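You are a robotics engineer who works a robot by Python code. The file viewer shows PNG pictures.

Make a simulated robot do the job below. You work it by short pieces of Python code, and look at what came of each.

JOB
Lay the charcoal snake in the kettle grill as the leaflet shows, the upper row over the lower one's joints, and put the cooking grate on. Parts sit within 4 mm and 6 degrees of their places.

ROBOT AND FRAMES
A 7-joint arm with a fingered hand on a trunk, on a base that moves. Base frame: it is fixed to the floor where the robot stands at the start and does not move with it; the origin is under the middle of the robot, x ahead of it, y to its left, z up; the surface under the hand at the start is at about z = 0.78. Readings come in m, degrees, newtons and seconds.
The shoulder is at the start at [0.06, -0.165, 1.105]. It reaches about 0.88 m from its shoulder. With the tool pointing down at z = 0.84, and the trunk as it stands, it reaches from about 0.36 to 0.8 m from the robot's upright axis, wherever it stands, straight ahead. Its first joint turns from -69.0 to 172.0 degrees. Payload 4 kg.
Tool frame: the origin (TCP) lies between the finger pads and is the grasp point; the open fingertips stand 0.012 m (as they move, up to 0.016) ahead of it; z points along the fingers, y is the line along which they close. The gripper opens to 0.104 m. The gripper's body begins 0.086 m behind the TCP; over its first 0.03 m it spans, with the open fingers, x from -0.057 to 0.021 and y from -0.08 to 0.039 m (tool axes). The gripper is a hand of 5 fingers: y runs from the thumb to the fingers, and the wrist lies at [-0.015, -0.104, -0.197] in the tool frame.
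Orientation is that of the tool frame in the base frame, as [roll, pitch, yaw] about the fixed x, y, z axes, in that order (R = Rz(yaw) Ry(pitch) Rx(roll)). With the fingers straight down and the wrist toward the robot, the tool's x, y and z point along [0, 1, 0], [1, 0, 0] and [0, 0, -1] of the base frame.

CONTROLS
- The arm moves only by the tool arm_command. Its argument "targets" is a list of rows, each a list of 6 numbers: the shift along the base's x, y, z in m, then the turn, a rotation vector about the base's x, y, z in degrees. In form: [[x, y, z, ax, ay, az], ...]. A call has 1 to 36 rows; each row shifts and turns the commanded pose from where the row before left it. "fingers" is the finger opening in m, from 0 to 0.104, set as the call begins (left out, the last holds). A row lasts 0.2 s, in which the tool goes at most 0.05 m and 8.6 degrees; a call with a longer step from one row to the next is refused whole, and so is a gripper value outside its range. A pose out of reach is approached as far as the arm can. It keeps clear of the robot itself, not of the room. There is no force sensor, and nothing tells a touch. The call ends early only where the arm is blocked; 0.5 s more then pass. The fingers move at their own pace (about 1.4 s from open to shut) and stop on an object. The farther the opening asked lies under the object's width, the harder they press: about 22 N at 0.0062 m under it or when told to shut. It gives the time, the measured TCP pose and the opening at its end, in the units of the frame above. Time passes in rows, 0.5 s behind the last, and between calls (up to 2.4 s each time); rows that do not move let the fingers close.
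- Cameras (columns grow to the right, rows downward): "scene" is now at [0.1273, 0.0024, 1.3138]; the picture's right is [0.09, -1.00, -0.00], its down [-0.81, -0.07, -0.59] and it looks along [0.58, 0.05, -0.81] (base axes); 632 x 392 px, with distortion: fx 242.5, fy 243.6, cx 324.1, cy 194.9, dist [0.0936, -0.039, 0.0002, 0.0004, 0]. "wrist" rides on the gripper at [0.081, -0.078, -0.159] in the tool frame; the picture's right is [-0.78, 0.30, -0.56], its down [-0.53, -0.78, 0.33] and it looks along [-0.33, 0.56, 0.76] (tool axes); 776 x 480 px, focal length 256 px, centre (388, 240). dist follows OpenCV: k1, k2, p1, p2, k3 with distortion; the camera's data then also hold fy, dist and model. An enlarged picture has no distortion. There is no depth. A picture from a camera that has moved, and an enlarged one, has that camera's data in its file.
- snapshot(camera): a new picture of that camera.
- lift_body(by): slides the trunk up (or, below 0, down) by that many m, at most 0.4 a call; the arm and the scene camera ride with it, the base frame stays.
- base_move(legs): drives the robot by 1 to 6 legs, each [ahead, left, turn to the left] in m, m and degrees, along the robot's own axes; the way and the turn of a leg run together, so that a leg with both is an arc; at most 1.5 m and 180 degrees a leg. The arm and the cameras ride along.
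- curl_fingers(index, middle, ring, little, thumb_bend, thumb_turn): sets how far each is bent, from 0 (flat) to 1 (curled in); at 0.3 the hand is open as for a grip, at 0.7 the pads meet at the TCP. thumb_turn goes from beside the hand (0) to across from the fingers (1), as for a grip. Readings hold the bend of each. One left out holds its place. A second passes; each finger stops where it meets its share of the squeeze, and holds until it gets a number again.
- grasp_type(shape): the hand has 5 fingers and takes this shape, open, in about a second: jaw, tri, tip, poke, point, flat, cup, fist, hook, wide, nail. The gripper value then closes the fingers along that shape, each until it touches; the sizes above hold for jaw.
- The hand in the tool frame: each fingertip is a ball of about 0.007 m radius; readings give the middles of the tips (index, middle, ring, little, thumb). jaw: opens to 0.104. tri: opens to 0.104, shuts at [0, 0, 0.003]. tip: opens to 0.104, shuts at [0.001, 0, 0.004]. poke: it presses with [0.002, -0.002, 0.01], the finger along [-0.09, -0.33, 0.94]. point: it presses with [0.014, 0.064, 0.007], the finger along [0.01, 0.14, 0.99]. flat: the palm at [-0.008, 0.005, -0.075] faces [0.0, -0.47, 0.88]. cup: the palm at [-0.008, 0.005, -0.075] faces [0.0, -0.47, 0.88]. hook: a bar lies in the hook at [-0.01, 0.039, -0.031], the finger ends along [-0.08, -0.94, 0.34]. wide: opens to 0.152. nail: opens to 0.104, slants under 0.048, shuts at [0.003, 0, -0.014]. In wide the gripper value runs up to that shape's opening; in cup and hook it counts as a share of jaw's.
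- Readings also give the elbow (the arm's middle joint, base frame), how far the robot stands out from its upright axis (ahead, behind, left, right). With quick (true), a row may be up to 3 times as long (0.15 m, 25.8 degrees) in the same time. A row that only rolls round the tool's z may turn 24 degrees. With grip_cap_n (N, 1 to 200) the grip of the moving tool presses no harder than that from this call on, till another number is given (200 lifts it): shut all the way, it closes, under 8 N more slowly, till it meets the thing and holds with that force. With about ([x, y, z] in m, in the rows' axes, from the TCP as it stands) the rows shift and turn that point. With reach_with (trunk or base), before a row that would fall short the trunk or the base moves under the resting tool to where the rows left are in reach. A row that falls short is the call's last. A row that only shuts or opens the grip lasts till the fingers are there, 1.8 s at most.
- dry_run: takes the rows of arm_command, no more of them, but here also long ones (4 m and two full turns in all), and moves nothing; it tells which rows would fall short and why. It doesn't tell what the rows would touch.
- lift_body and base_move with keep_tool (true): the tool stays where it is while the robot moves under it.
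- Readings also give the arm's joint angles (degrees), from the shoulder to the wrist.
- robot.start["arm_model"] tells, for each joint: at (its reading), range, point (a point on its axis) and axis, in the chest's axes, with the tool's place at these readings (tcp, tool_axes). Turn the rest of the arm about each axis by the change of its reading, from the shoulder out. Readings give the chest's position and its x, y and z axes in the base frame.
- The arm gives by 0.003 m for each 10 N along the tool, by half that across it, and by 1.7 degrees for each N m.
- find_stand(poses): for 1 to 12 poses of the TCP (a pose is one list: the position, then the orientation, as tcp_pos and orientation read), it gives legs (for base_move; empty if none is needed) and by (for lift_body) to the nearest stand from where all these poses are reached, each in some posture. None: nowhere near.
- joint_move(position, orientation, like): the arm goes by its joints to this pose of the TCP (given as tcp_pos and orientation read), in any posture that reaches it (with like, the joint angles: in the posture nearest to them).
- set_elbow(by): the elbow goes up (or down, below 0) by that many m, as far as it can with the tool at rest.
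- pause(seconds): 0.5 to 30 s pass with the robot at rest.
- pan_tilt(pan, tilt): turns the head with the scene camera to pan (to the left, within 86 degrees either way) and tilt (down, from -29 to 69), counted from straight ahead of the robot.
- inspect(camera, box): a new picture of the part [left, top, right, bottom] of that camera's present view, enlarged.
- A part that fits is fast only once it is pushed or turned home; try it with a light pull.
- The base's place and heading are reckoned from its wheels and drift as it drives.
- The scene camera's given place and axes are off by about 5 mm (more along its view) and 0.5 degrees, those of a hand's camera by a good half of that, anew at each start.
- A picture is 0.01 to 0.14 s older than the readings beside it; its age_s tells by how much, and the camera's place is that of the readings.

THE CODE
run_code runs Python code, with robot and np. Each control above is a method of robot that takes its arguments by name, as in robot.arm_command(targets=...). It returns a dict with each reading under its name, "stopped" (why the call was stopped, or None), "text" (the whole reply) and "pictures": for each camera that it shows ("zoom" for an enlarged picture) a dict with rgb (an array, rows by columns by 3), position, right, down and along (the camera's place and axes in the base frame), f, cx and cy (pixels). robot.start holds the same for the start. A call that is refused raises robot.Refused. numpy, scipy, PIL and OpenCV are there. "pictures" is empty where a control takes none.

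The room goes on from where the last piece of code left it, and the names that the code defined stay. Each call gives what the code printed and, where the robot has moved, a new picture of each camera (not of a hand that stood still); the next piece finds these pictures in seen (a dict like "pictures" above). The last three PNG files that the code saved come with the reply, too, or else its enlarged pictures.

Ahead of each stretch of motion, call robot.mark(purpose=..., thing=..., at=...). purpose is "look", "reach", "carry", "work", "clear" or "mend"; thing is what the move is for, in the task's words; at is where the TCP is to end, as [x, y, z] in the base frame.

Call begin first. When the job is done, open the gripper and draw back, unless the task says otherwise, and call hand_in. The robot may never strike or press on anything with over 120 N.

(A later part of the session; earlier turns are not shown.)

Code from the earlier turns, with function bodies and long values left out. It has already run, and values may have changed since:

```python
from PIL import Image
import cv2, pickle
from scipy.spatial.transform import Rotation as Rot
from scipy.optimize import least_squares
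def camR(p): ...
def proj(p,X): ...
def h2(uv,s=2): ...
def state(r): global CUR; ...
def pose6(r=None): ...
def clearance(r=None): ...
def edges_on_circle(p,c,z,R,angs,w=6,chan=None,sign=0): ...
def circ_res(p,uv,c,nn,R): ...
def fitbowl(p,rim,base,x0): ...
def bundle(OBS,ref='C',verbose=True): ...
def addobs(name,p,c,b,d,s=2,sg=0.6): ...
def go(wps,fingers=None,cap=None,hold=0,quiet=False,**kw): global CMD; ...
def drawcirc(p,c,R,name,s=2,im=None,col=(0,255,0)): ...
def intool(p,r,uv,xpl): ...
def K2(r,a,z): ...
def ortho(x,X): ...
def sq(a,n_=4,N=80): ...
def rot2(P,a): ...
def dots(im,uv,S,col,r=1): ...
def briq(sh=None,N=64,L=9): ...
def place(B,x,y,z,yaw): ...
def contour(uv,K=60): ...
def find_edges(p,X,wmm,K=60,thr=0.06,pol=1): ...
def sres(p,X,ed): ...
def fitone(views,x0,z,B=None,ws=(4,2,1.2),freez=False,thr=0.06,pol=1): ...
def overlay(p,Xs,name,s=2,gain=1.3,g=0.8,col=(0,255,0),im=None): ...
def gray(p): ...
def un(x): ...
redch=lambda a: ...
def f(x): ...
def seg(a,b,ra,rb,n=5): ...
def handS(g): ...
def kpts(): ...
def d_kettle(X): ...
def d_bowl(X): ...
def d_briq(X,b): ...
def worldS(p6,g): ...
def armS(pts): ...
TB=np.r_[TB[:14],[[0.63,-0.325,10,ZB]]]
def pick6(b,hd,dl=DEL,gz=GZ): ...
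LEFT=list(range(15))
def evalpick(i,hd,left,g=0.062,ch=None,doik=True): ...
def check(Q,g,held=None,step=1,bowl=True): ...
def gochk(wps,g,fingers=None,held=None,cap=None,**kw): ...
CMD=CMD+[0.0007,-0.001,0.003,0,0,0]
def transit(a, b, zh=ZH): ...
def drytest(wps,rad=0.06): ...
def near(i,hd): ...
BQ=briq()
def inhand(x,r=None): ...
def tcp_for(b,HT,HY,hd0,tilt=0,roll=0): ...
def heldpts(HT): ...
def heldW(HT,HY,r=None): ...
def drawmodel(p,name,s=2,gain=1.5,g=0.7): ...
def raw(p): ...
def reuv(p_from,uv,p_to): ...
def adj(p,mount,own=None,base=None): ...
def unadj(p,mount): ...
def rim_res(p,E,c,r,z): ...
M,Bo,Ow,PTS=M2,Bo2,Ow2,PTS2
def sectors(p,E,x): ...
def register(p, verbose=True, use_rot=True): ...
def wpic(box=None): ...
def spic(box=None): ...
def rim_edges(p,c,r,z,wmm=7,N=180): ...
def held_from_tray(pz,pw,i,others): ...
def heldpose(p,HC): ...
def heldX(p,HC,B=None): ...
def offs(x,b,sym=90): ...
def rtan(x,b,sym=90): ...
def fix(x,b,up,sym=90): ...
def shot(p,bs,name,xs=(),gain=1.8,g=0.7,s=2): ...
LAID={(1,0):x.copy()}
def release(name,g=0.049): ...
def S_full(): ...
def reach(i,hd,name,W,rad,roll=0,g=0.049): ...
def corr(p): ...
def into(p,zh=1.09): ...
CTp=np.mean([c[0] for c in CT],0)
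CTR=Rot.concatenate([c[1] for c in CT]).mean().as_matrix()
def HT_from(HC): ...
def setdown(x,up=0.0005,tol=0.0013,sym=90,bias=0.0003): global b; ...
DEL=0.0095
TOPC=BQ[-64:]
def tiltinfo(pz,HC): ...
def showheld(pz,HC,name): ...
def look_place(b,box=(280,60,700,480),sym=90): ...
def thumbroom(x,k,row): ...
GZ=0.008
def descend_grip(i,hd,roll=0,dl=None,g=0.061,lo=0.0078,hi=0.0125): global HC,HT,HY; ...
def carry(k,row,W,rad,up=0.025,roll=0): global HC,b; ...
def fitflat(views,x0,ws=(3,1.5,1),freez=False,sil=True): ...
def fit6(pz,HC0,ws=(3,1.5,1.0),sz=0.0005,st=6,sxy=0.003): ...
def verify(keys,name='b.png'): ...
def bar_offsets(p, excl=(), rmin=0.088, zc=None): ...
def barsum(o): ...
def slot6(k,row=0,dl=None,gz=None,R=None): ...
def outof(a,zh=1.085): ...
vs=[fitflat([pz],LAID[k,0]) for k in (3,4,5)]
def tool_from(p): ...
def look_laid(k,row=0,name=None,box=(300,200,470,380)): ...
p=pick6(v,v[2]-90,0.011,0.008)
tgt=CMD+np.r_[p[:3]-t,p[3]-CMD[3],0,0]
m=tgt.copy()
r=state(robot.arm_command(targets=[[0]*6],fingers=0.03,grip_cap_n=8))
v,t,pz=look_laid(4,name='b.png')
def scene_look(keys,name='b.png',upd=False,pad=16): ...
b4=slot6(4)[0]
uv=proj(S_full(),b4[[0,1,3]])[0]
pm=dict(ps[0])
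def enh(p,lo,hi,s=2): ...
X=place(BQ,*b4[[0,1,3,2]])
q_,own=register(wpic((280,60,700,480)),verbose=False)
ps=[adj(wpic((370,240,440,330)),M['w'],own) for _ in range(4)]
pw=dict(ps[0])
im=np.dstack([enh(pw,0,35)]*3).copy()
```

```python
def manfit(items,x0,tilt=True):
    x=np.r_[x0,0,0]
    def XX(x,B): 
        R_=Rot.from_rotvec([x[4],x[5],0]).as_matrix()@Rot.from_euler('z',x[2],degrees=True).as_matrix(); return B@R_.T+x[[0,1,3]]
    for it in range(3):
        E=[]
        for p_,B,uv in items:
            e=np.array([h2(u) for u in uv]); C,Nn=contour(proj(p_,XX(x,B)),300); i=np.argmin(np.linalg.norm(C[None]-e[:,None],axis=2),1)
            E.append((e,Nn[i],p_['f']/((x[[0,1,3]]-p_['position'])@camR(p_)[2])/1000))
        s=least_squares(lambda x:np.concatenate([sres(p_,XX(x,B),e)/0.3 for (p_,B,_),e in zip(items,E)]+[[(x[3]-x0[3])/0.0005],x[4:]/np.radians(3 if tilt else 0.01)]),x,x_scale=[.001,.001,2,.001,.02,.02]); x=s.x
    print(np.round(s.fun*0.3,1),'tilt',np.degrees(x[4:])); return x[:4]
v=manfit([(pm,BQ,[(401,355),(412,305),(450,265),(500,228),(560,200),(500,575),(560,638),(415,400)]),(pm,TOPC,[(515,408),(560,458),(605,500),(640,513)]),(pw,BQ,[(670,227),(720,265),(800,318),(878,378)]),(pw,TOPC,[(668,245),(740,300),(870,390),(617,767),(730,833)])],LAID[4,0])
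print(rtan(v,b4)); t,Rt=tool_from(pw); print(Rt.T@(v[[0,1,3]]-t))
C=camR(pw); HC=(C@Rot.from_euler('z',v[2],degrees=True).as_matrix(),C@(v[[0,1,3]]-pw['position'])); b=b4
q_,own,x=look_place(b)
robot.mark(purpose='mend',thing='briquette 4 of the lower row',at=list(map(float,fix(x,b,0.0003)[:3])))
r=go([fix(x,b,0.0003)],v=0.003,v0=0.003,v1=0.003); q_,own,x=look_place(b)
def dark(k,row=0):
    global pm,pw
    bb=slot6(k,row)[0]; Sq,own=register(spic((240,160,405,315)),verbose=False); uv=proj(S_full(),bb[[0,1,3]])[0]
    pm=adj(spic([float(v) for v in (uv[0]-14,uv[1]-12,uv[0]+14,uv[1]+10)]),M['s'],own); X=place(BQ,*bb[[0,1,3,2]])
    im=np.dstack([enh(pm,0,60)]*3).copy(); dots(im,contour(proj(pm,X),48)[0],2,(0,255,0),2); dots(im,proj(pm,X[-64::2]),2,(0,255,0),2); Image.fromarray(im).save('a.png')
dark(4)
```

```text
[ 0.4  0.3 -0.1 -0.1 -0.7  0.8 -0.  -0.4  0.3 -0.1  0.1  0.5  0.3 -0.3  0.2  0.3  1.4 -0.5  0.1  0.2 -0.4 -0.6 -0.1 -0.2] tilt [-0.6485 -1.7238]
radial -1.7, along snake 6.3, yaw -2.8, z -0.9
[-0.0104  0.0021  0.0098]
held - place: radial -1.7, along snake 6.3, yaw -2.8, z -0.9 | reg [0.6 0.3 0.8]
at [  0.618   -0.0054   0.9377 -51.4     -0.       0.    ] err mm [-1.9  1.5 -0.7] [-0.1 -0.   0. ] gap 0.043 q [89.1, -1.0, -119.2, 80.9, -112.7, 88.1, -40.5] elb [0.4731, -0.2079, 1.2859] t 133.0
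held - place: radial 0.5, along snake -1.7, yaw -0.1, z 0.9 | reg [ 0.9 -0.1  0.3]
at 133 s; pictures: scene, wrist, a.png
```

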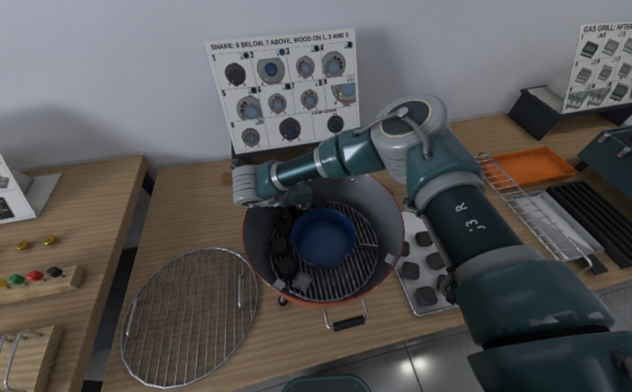

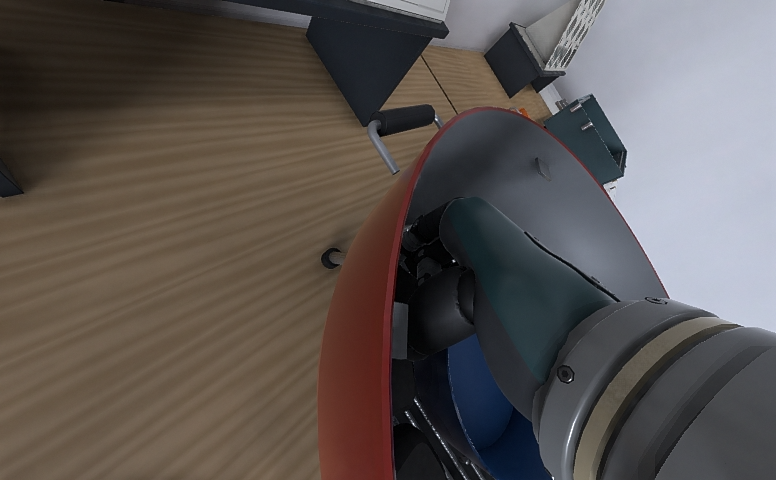

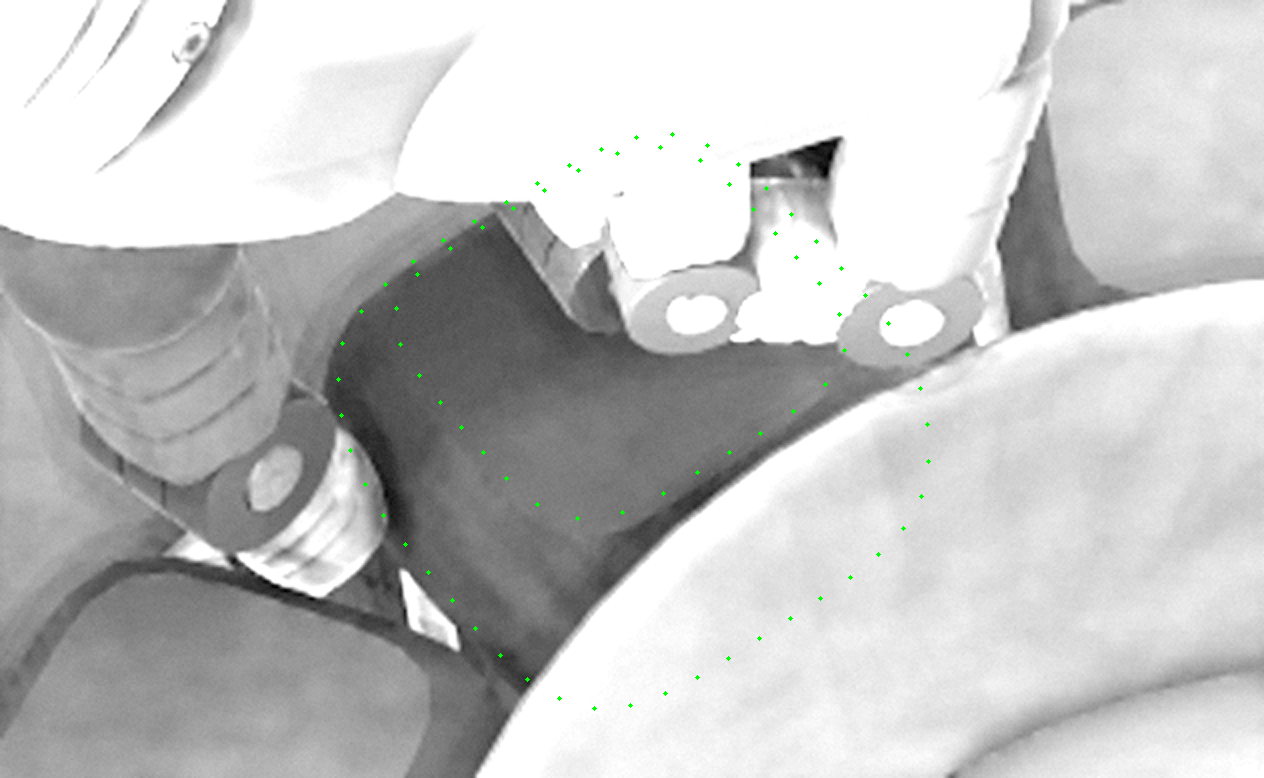

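```python
r=state(robot.arm_command(targets=[[0]*6],fingers=0.051)); print(r['finger_gap'],[r['fingertips'][k] for k in (0,4)])
v=LAID[5,0]; p=pick6(v,v[2]-90,0.011,0.008); p[:2]+=rot2(np.array([-0.002,0]),p[3]); a=CMD.copy()
robot.mark(purpose='mend',thing='briquette 5 of the lower row',at=list(map(float,p[:3])))
r=gochk([a+[0,0,0.036,0,0,0],p+[0,0,0.038,0,0,0],p+[0,0,0.028,0,0,0]],0.051,rad=[0.012,0.01],v=0.02,w=6,v0=0.008,v1=0.008)
q_,own=register(wpic((280,60,700,480))); pz=adj(wpic((280,200,470,440)),M['w'],own)
vs=[fitflat([pz],v) for v in (slot6(4)[0],LAID[5,0])]
for k,v in zip((4,5),vs): print(k,rtan(v,slot6(k)[0]))
shot(pz,[slot6(k)[0] for k in (4,5)],'a.png',xs=vs,s=1); xs=scene_look([(3,0),(4,0),(5,0)])
```

```text
0.0495 [[0.0001, 0.0322, 0.0037], [-0.0005, -0.033, 0.0032]]
rows 9 ik 0 hand 10 arm 58 held 1000 bowl 13 | every row is in reach | q [  89.    3. -115.   69. -100.   98.  -28.]
at [  0.6446  -0.0737   0.9644 -84.6003  -0.1     -0.2   ] err mm [ 0.4 -1.6  0.9] [-0.1 -0.1 -0.2] gap 0.0505 q [88.6, 2.6, -114.7, 69.4, -100.1, 99.1, -28.1] elb [0.4721, -0.2275, 1.2889] t 136.2
reg [ 1.9  0.2 -0.1] [-0.    0.01  0.02] 83 |  -0.1  -0.0     .     .     .     .     .     .     .     .     .  -0.1  -0.1   0.1   0.0   0.0  -0.0  -0.0
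4 radial -0.3, along snake -3.0, yaw 2.0, z 0.0
5 radial -1.2, along snake 1.6, yaw 0.2, z 0.0
(3, 0) radial -0.3, along snake -1.2, yaw 2.9, z 0.0
(4, 0) radial -0.8, along snake -1.8, yaw 1.4, z 0.0
(5, 0) radial -1.1, along snake 2.5, yaw 0.8, z 0.0
at 136 s; pictures: scene, wrist, a.png, b.png
```

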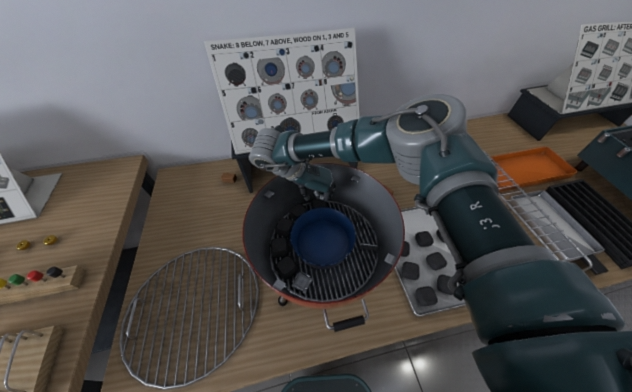

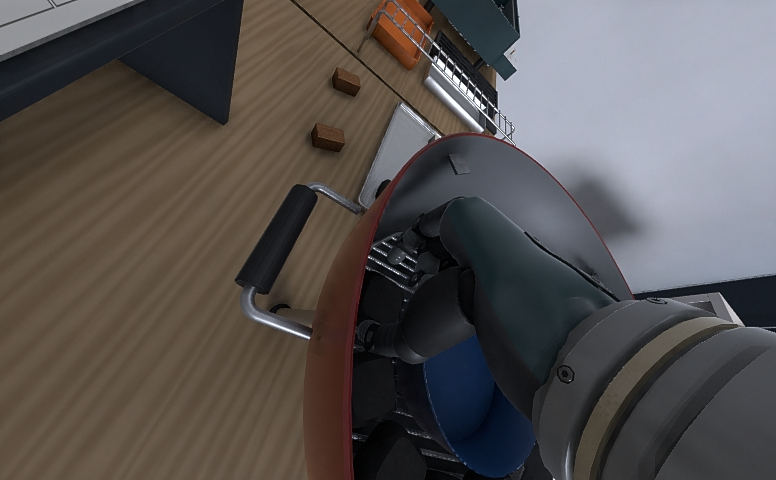

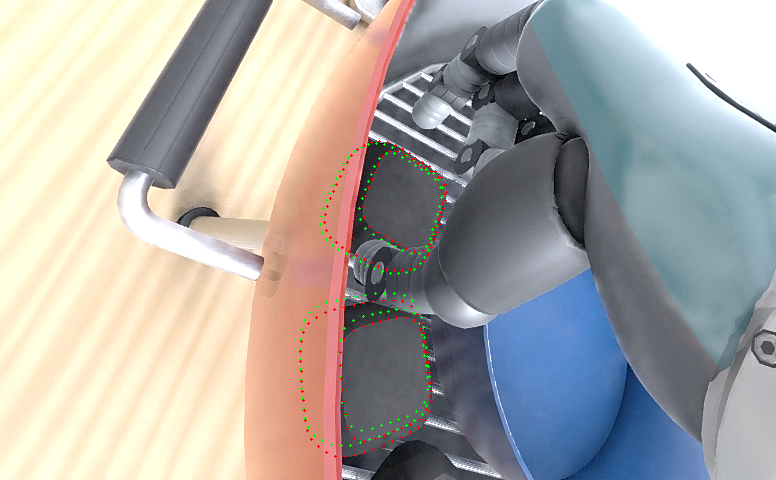

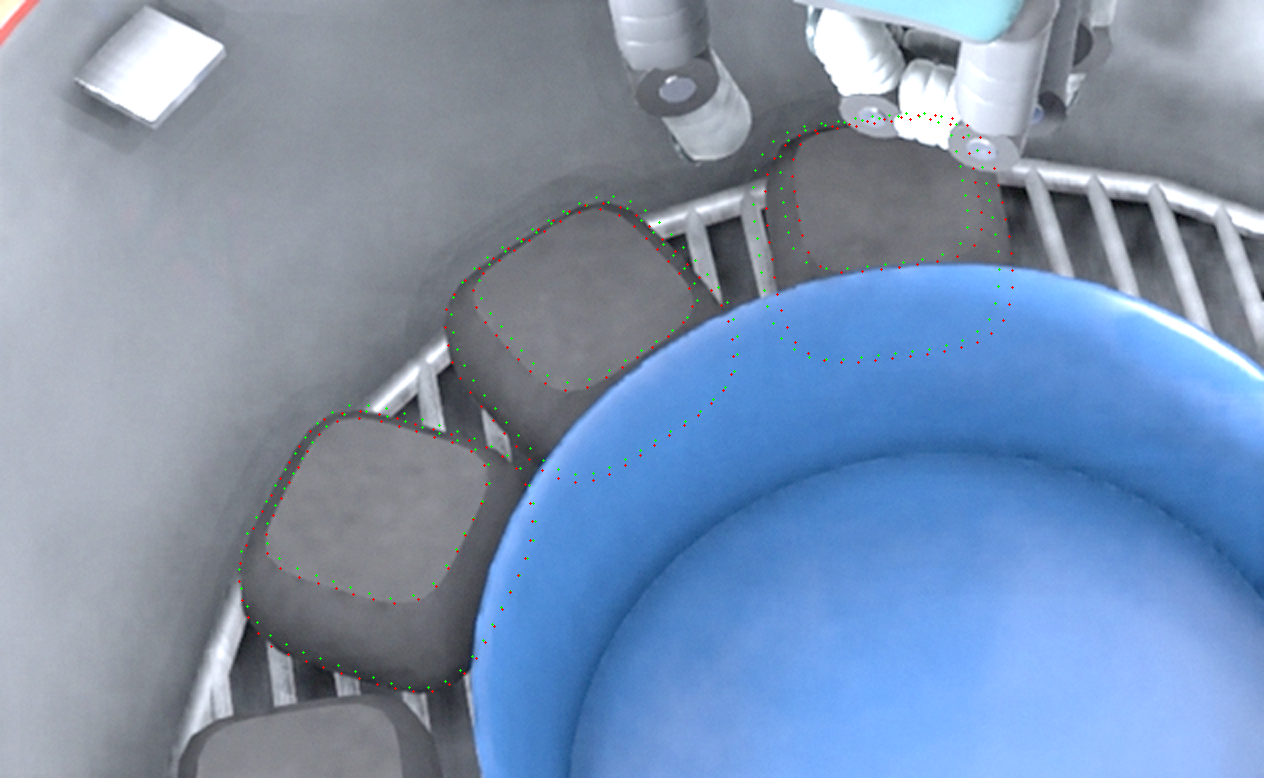

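```python
LAID[3,0],LAID[4,0],LAID[5,0]=xs
t,Rt=tool_from(pz); v=vs[1]; p=pick6(v,v[2]-90,0.0095,0.008); p[:2]+=rot2(np.array([-0.0022,0]),p[3])
tgt=CMD+np.r_[p[:3]-t,p[3]-CMD[3],0,0]; m=tgt.copy(); m[2]+=0.017
r=go([m,tgt],rad=0.005,v=0.01,v0=0.008,v1=0.005)
r=state(robot.arm_command(targets=[[0]*6],fingers=0.03,grip_cap_n=8)); print('gap',r['finger_gap'],[r['fingertips'][k] for k in (0,4)])
q_,own=register(wpic((280,60,700,480)),verbose=False); t,Rt=tool_from(q_); b5=slot6(5)[0]; print('tool vs place',rtan(np.r_[t[:2],b5[2],t[2]],b5))
xs=scene_look([(4,0),(5,0)]); dark(5)
```

```text
at [  0.6395  -0.0724   0.9339 -85.      -0.       0.2   ] err mm [-0.9 -0.7 -0.1] [-0.  -0.   0.2] gap 0.0505 q [85.6, 1.7, -116.0, 67.7, -101.7, 97.0, -26.6] elb [0.4701, -0.2208, 1.2721] t 137.4
gap 0.0429 [[-0.0005, 0.0291, 0.0035], [-0.0001, -0.0294, 0.0031]]
tool vs place radial 7.8, along snake -0.5, yaw 0.0, z 6.8
(4, 0) radial -1.0, along snake -1.7, yaw 1.4, z 0.0
(5, 0) radial -1.9, along snake 1.8, yaw 1.3, z 0.0
at 139 s; pictures: scene, wrist, b.png, a.png
```

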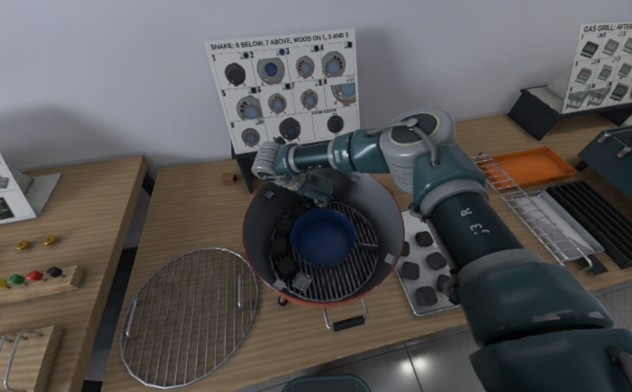

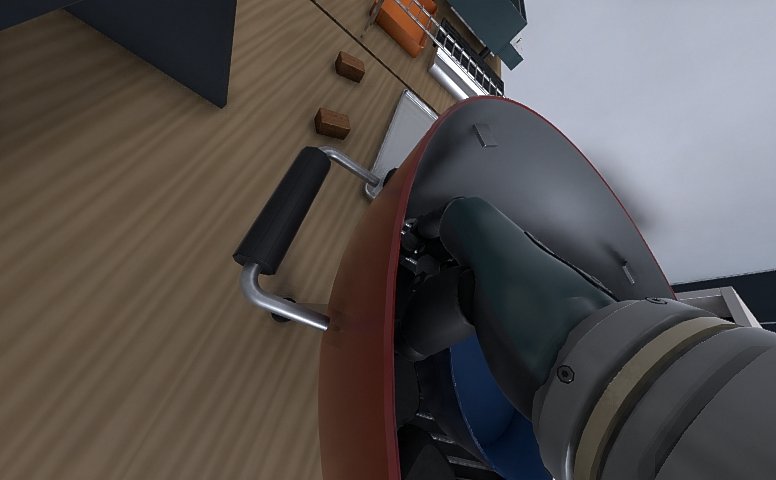

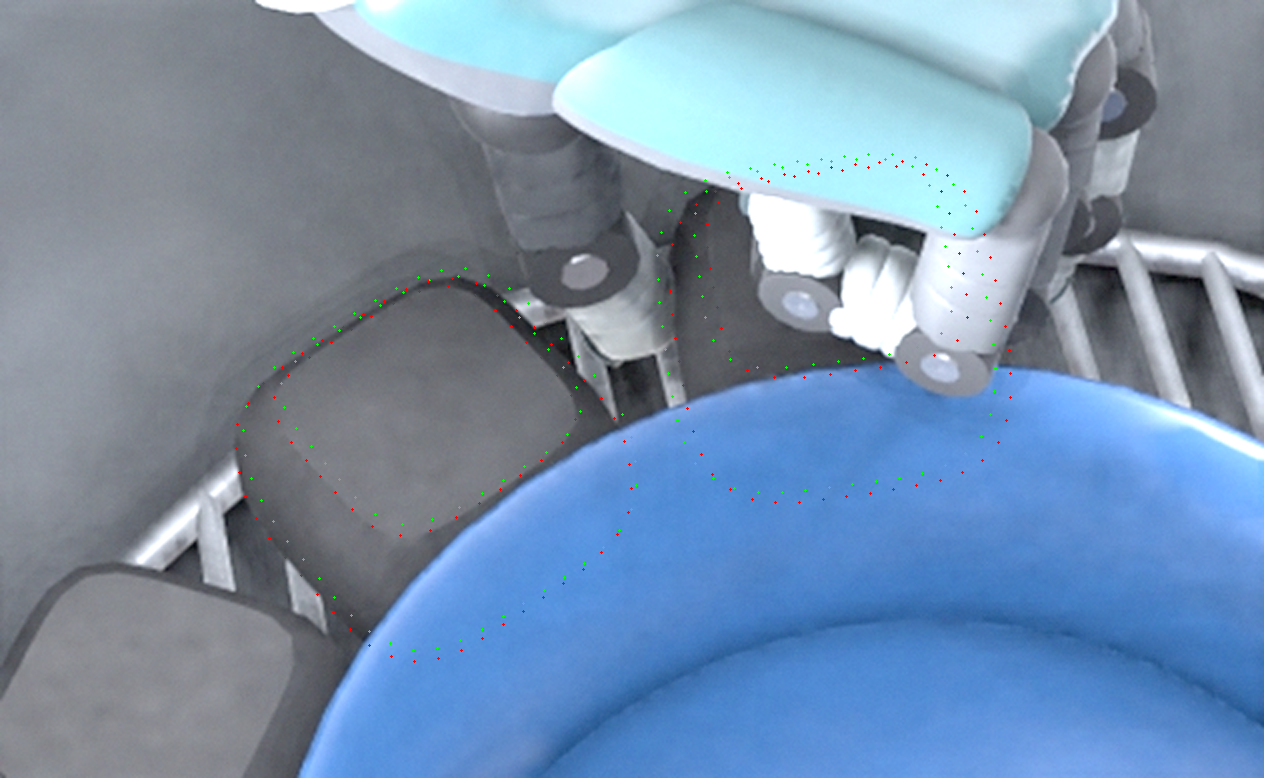

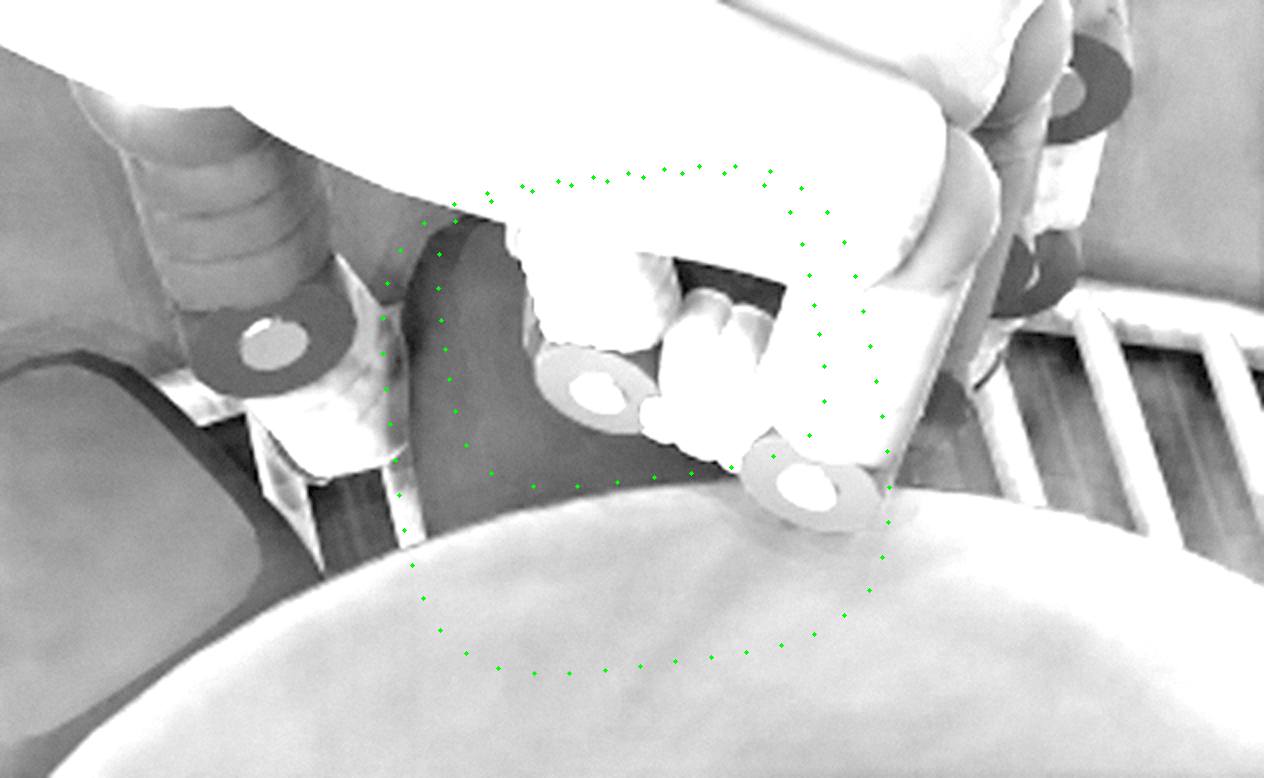

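```python
import inspect as _i
b=slot6(5,0)[0]
robot.mark(purpose='mend',thing='briquette 5 of the lower row',at=list(map(float,CMD[:3]+[0.0015,0.0007,0])))
p0=pose6()
go([CMD+[0.0015,0.0007,0,0,0,0]],v=0.003,v0=0.003,v1=0.003)
print(np.round((pose6()-p0)*1e3,1))
dark(5)
xs=scene_look([(4,0),(5,0)])
```

```text
at [  0.6413  -0.0713   0.9351 -85.      -0.       0.2   ] err mm [-0.6 -0.3  1.1] [-0.  -0.   0.2] gap 0.0429 q [85.6, 1.6, -116.0, 67.4, -101.7, 97.0, -26.8] elb [0.4701, -0.2208, 1.2721] t 139.1
[1.7 1.1 1.  0.  0.  0. ]
(4, 0) radial -1.1, along snake -1.8, yaw 1.2, z 0.0
(5, 0) radial 0.0, along snake 1.7, yaw 1.6, z 0.0
at 139 s; pictures: scene, wrist, a.png, b.png
```

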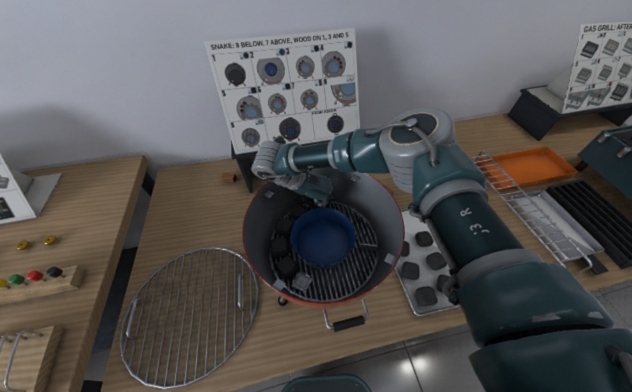

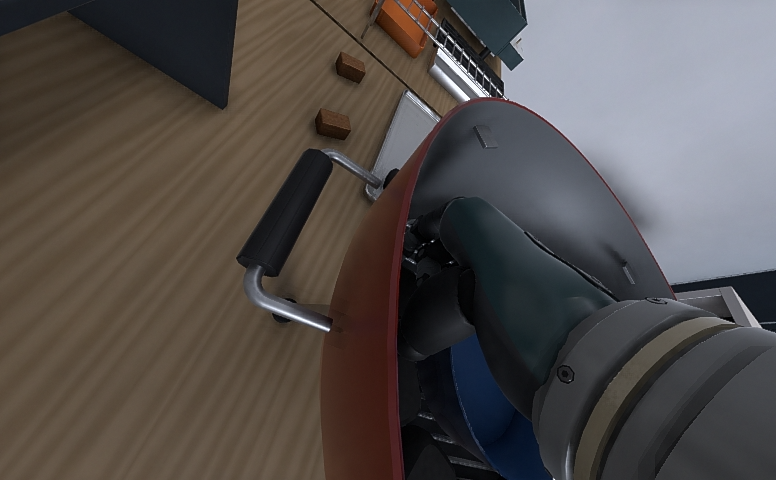

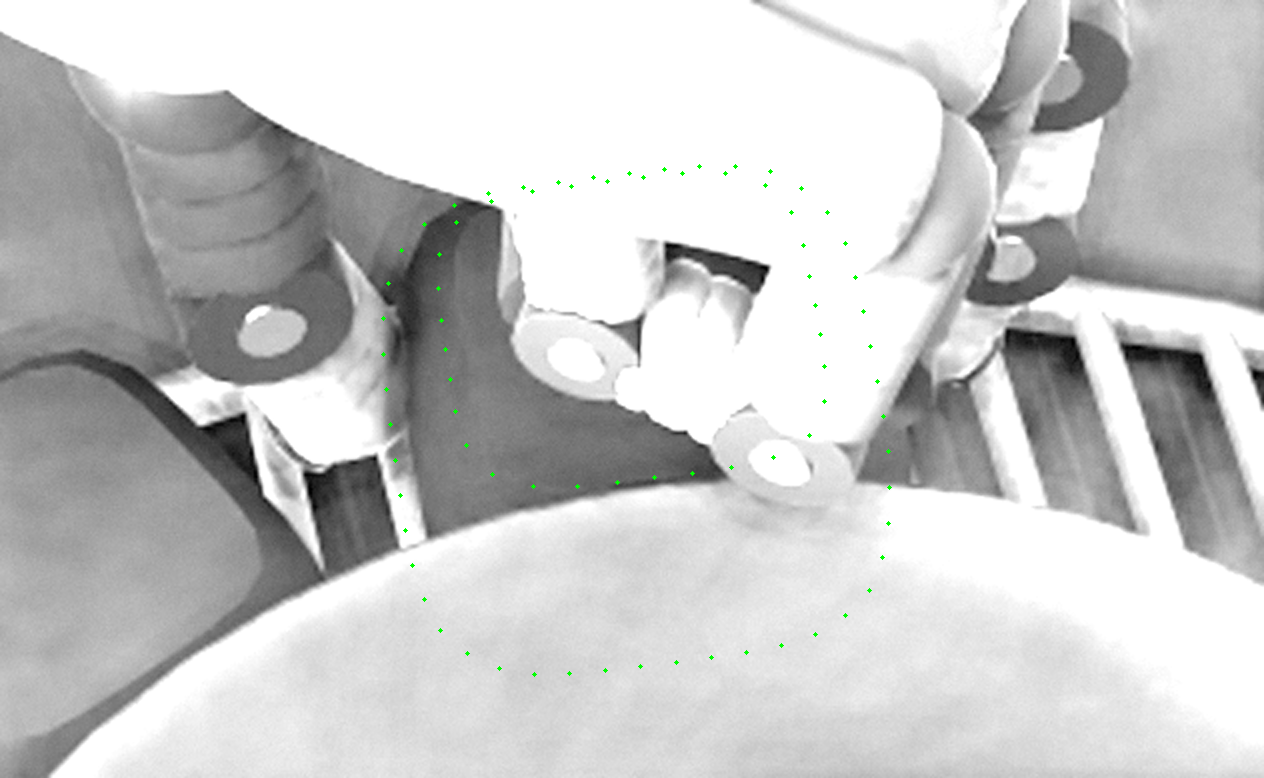

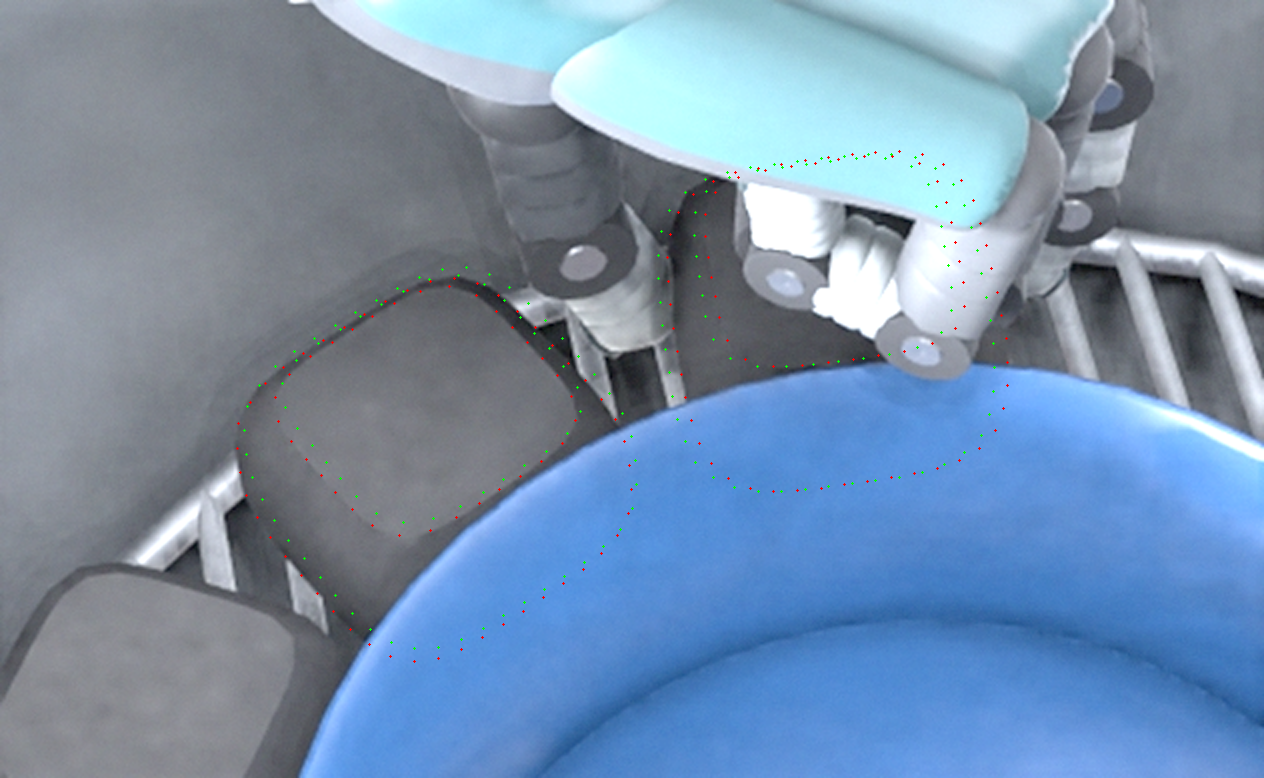

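```python
p0=pose6()
go([CMD+[-0.0001,0.0012,-0.0006,0,0,0]],v=0.003,v0=0.003,v1=0.003)
print(np.round((pose6()-p0)*1e3,1))
dark(5)
xs=scene_look([(4,0),(5,0)])
```

```text
at [  0.6423  -0.0696   0.9339 -85.0003   0.1      0.2   ] err mm [0.5 0.2 0.5] [-0.   0.1  0.2] gap 0.0429 q [85.4, 1.2, -116.0, 67.0, -101.7, 96.9, -26.8] elb [0.4709, -0.2211, 1.271] t 139.8
[  1.    1.7  -1.2  -0.3 100.    0. ]
(4, 0) radial -1.0, along snake -1.8, yaw 1.4, z 0.0
(5, 0) radial -0.0, along snake 4.9, yaw 3.4, z 0.0
at 140 s; pictures: scene, wrist, a.png, b.png
```

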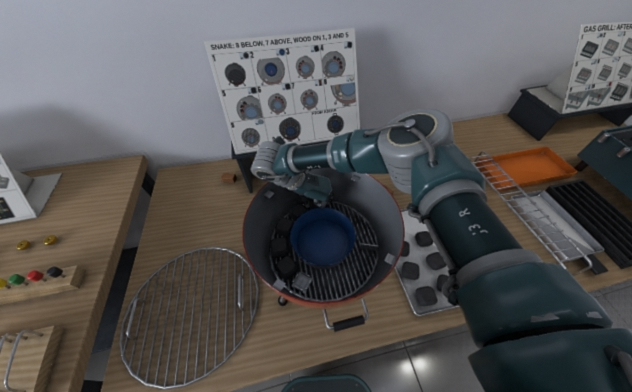

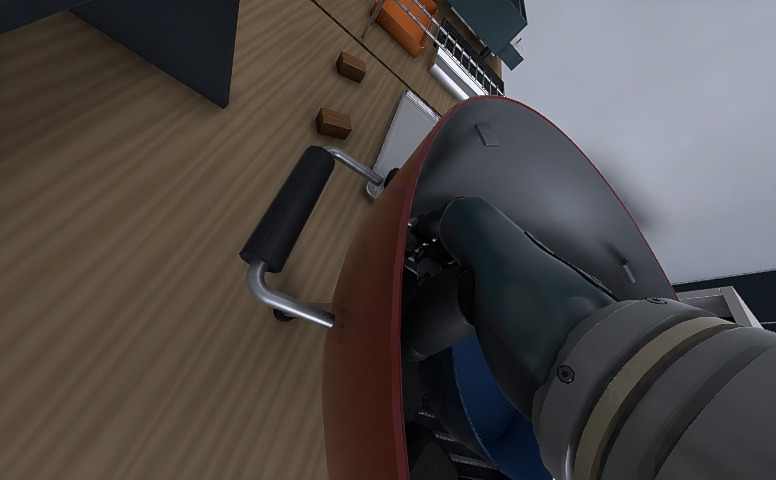

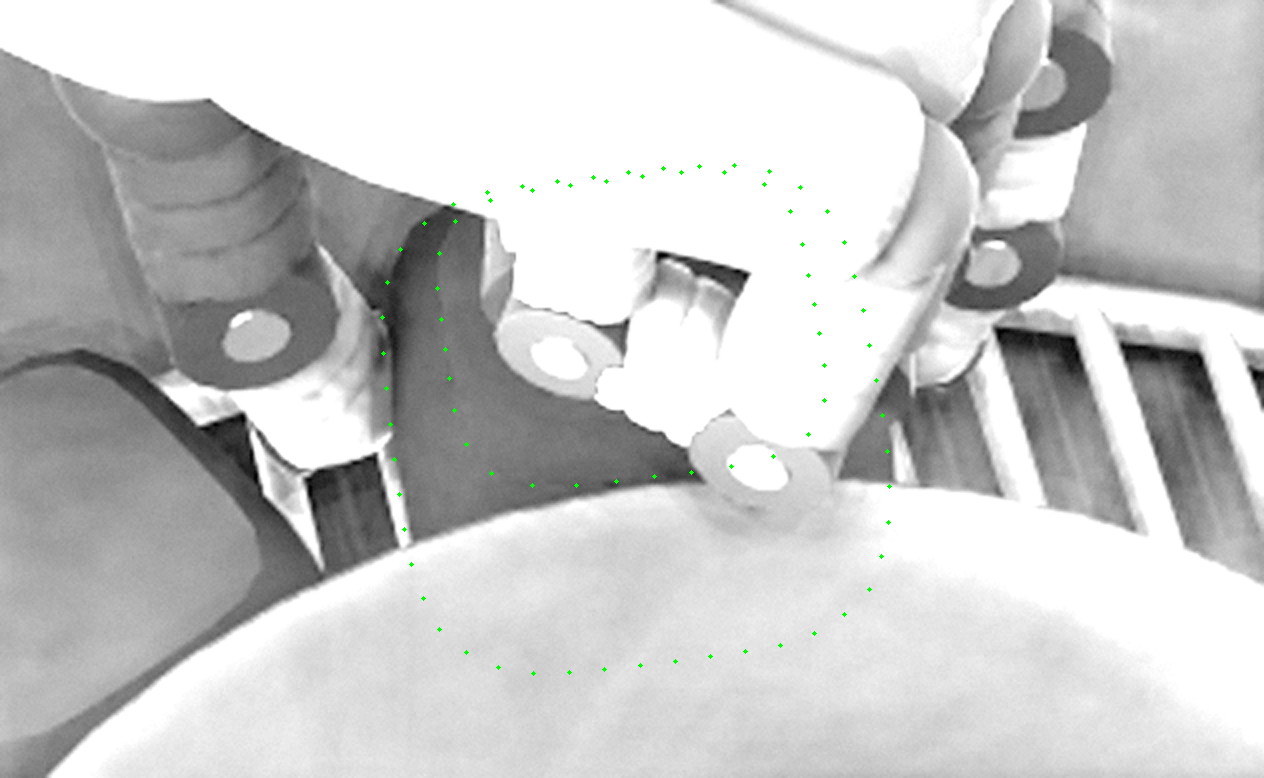

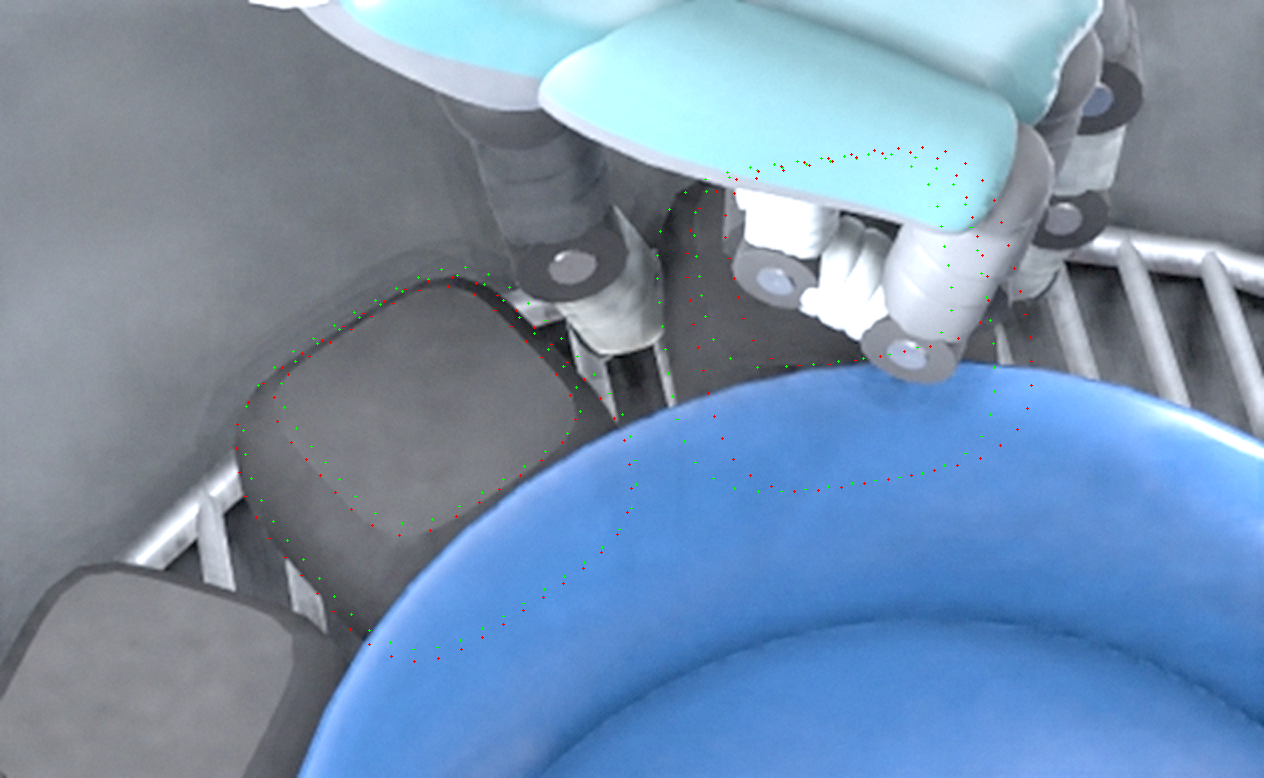

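```python
LAID[5,0]=slot6(5,0)[0].copy()
release('briquette 5 of the lower row',0.050)
dark(5)
for i,h in [(11,-165),(6,-157),(8,-163),(12,-204),(12,-114)]:
    print(i,near(i,h),np.round(np.array(evalpick(i,near(i,h),LEFT))*1e3,1))
hd=near(11,-165); p=pick6(TB[11],hd,DEL,GZ); p[:3]-=[0.001,0.0007,-0.0008]
robot.mark(purpose='reach',thing='briquette 6 of the lower row',at=list(map(float,p[:3])))
a=CMD.copy()
gochk(outof(a)+[[0.55,-0.29,1.085,-125,0,0],np.r_[p[:2],1.0,p[3],0,0],p+[0,0,0.09,0,0,0]],0.05,rad=[0.006,0.03,0.05,0.08,0.08],v0=0.01,v1=0.015)
verify([(4,0),(5,0)])
```

```text
released 0.0495 [[0.0001, 0.0328, 0.0041], [-0.0098, -0.0032, -0.0551], [0.0001, -0.0332, 0.0028]]
11 -165.66235728287066 [ 15.9 145.2]
6 -157.76823492285808 [ -5.2 149.3]
8 -163.45716409844192 [-1.1 63.7]
12 -204.15527078644297 [ 10.3 114.2]
12 -114.15527078644297 [12.6  3.2]
rows 19 ik 0 hand 15 arm 53 held 1000 bowl 7 | every row is in reach | q [  84.   66. -121.   83.  -87.   91.    1.]
at [   0.4394   -0.5205    0.8951 -165.6979    0.3      -0.4   ] err mm [-0.4  0.  -0.4] [-0.   0.3 -0.4] gap 0.05 q [89.3, 66.0, -126.5, 84.6, -84.6, 90.3, 2.0] elb [0.2803, -0.5328, 1.2871] t 145.2
(4, 0) radial -0.9, along snake -1.7, yaw 1.4, z 0.0
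(5, 0) radial 0.5, along snake 0.0, yaw 1.3, z 0.0
at 145 s; pictures: scene, wrist, a.png, b.png
```

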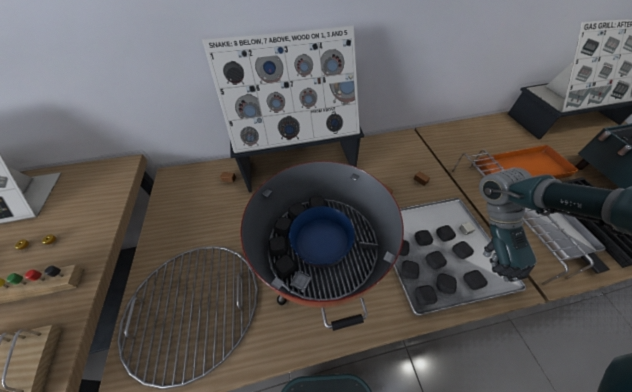

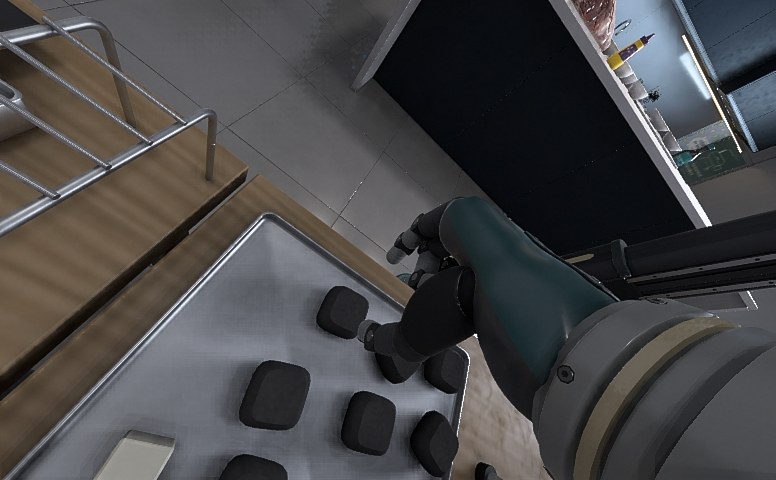

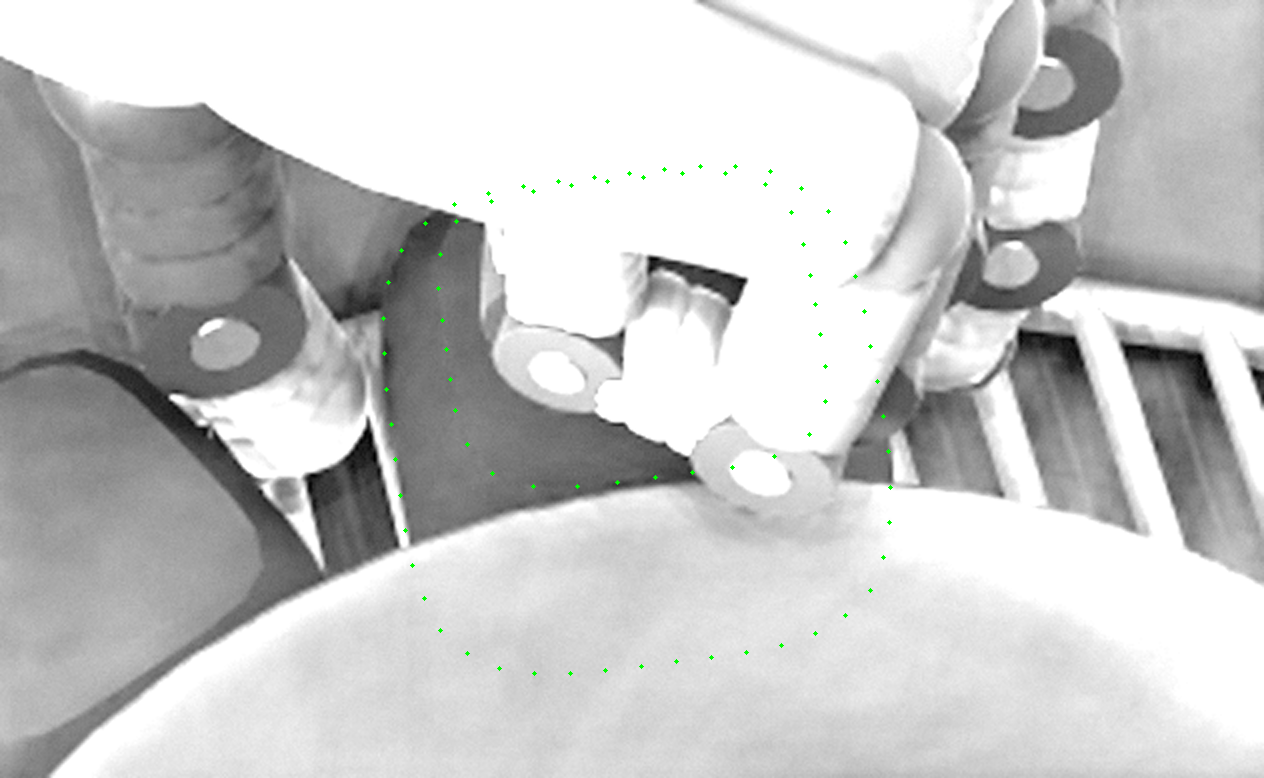

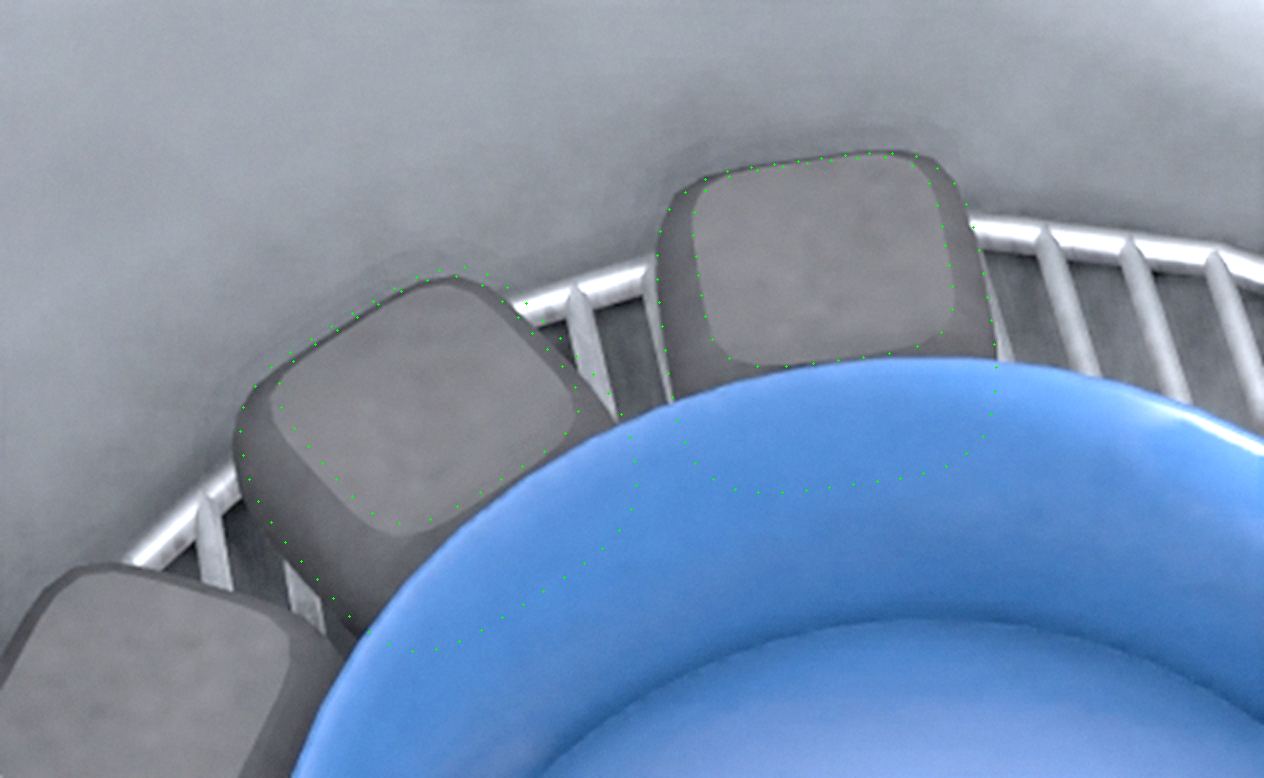

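```python
r=state(robot.grasp_type(shape='tri')); print(r['finger_gap'],np.round(pose6()-CMD,4))
go([p+[0,0,0.04,0,0,0]],fingers=0.061,v=0.02,v0=0.012,v1=0.012)
descend_grip(11,hd)
```

```text
0.0928 [-0.0003 -0.0001 -0.0003 -0.0355  0.3    -0.4   ]
at [   0.4405   -0.5198    0.8454 -165.5979    0.3      -0.4   ] err mm [ 0.7  0.7 -0.1] [ 0.1  0.3 -0.4] gap 0.064 q [80.7, 61.9, -124.1, 78.4, -84.4, 84.9, 0.9] elb [0.3041, -0.5214, 1.2571] t 147.5
  dz [-0.8 -1.1] fit 52 54 [-1.3  1.  -0.4 -0.9]
at [   0.4375   -0.5188    0.8037 -165.799     0.2      -0.3   ] err mm [-1.1  0.7 -0.7] [-0.1  0.2 -0.3] gap 0.0616 q [73.8, 57.5, -123.9, 71.9, -83.1, 79.3, -0.6] elb [0.3162, -0.5098, 1.2385] t 148.8
  dz [0.4] fit 37 40 [-1.9  1.3 -0.3  0.4]
 before closing: outward 9.0 ahead -1.9 below 7.2
gap 0.0425 [[0.0093, 0.0272, 0.0039], [-0.0089, 0.028, 0.004], [-0.0005, -0.0313, 0.0029]]
fit6 shift [-1.6 -0.1  0.3] turn [-0.5  0.6 -2.1] n 48 78
top leans: ahead -0.7 deg, outward -0.4 deg in hand [-9.3 -0.3  6.9]
in hand [-9.3 -0.3  6.9] -2.2
at 150 s; pictures: scene, wrist, c.png
```

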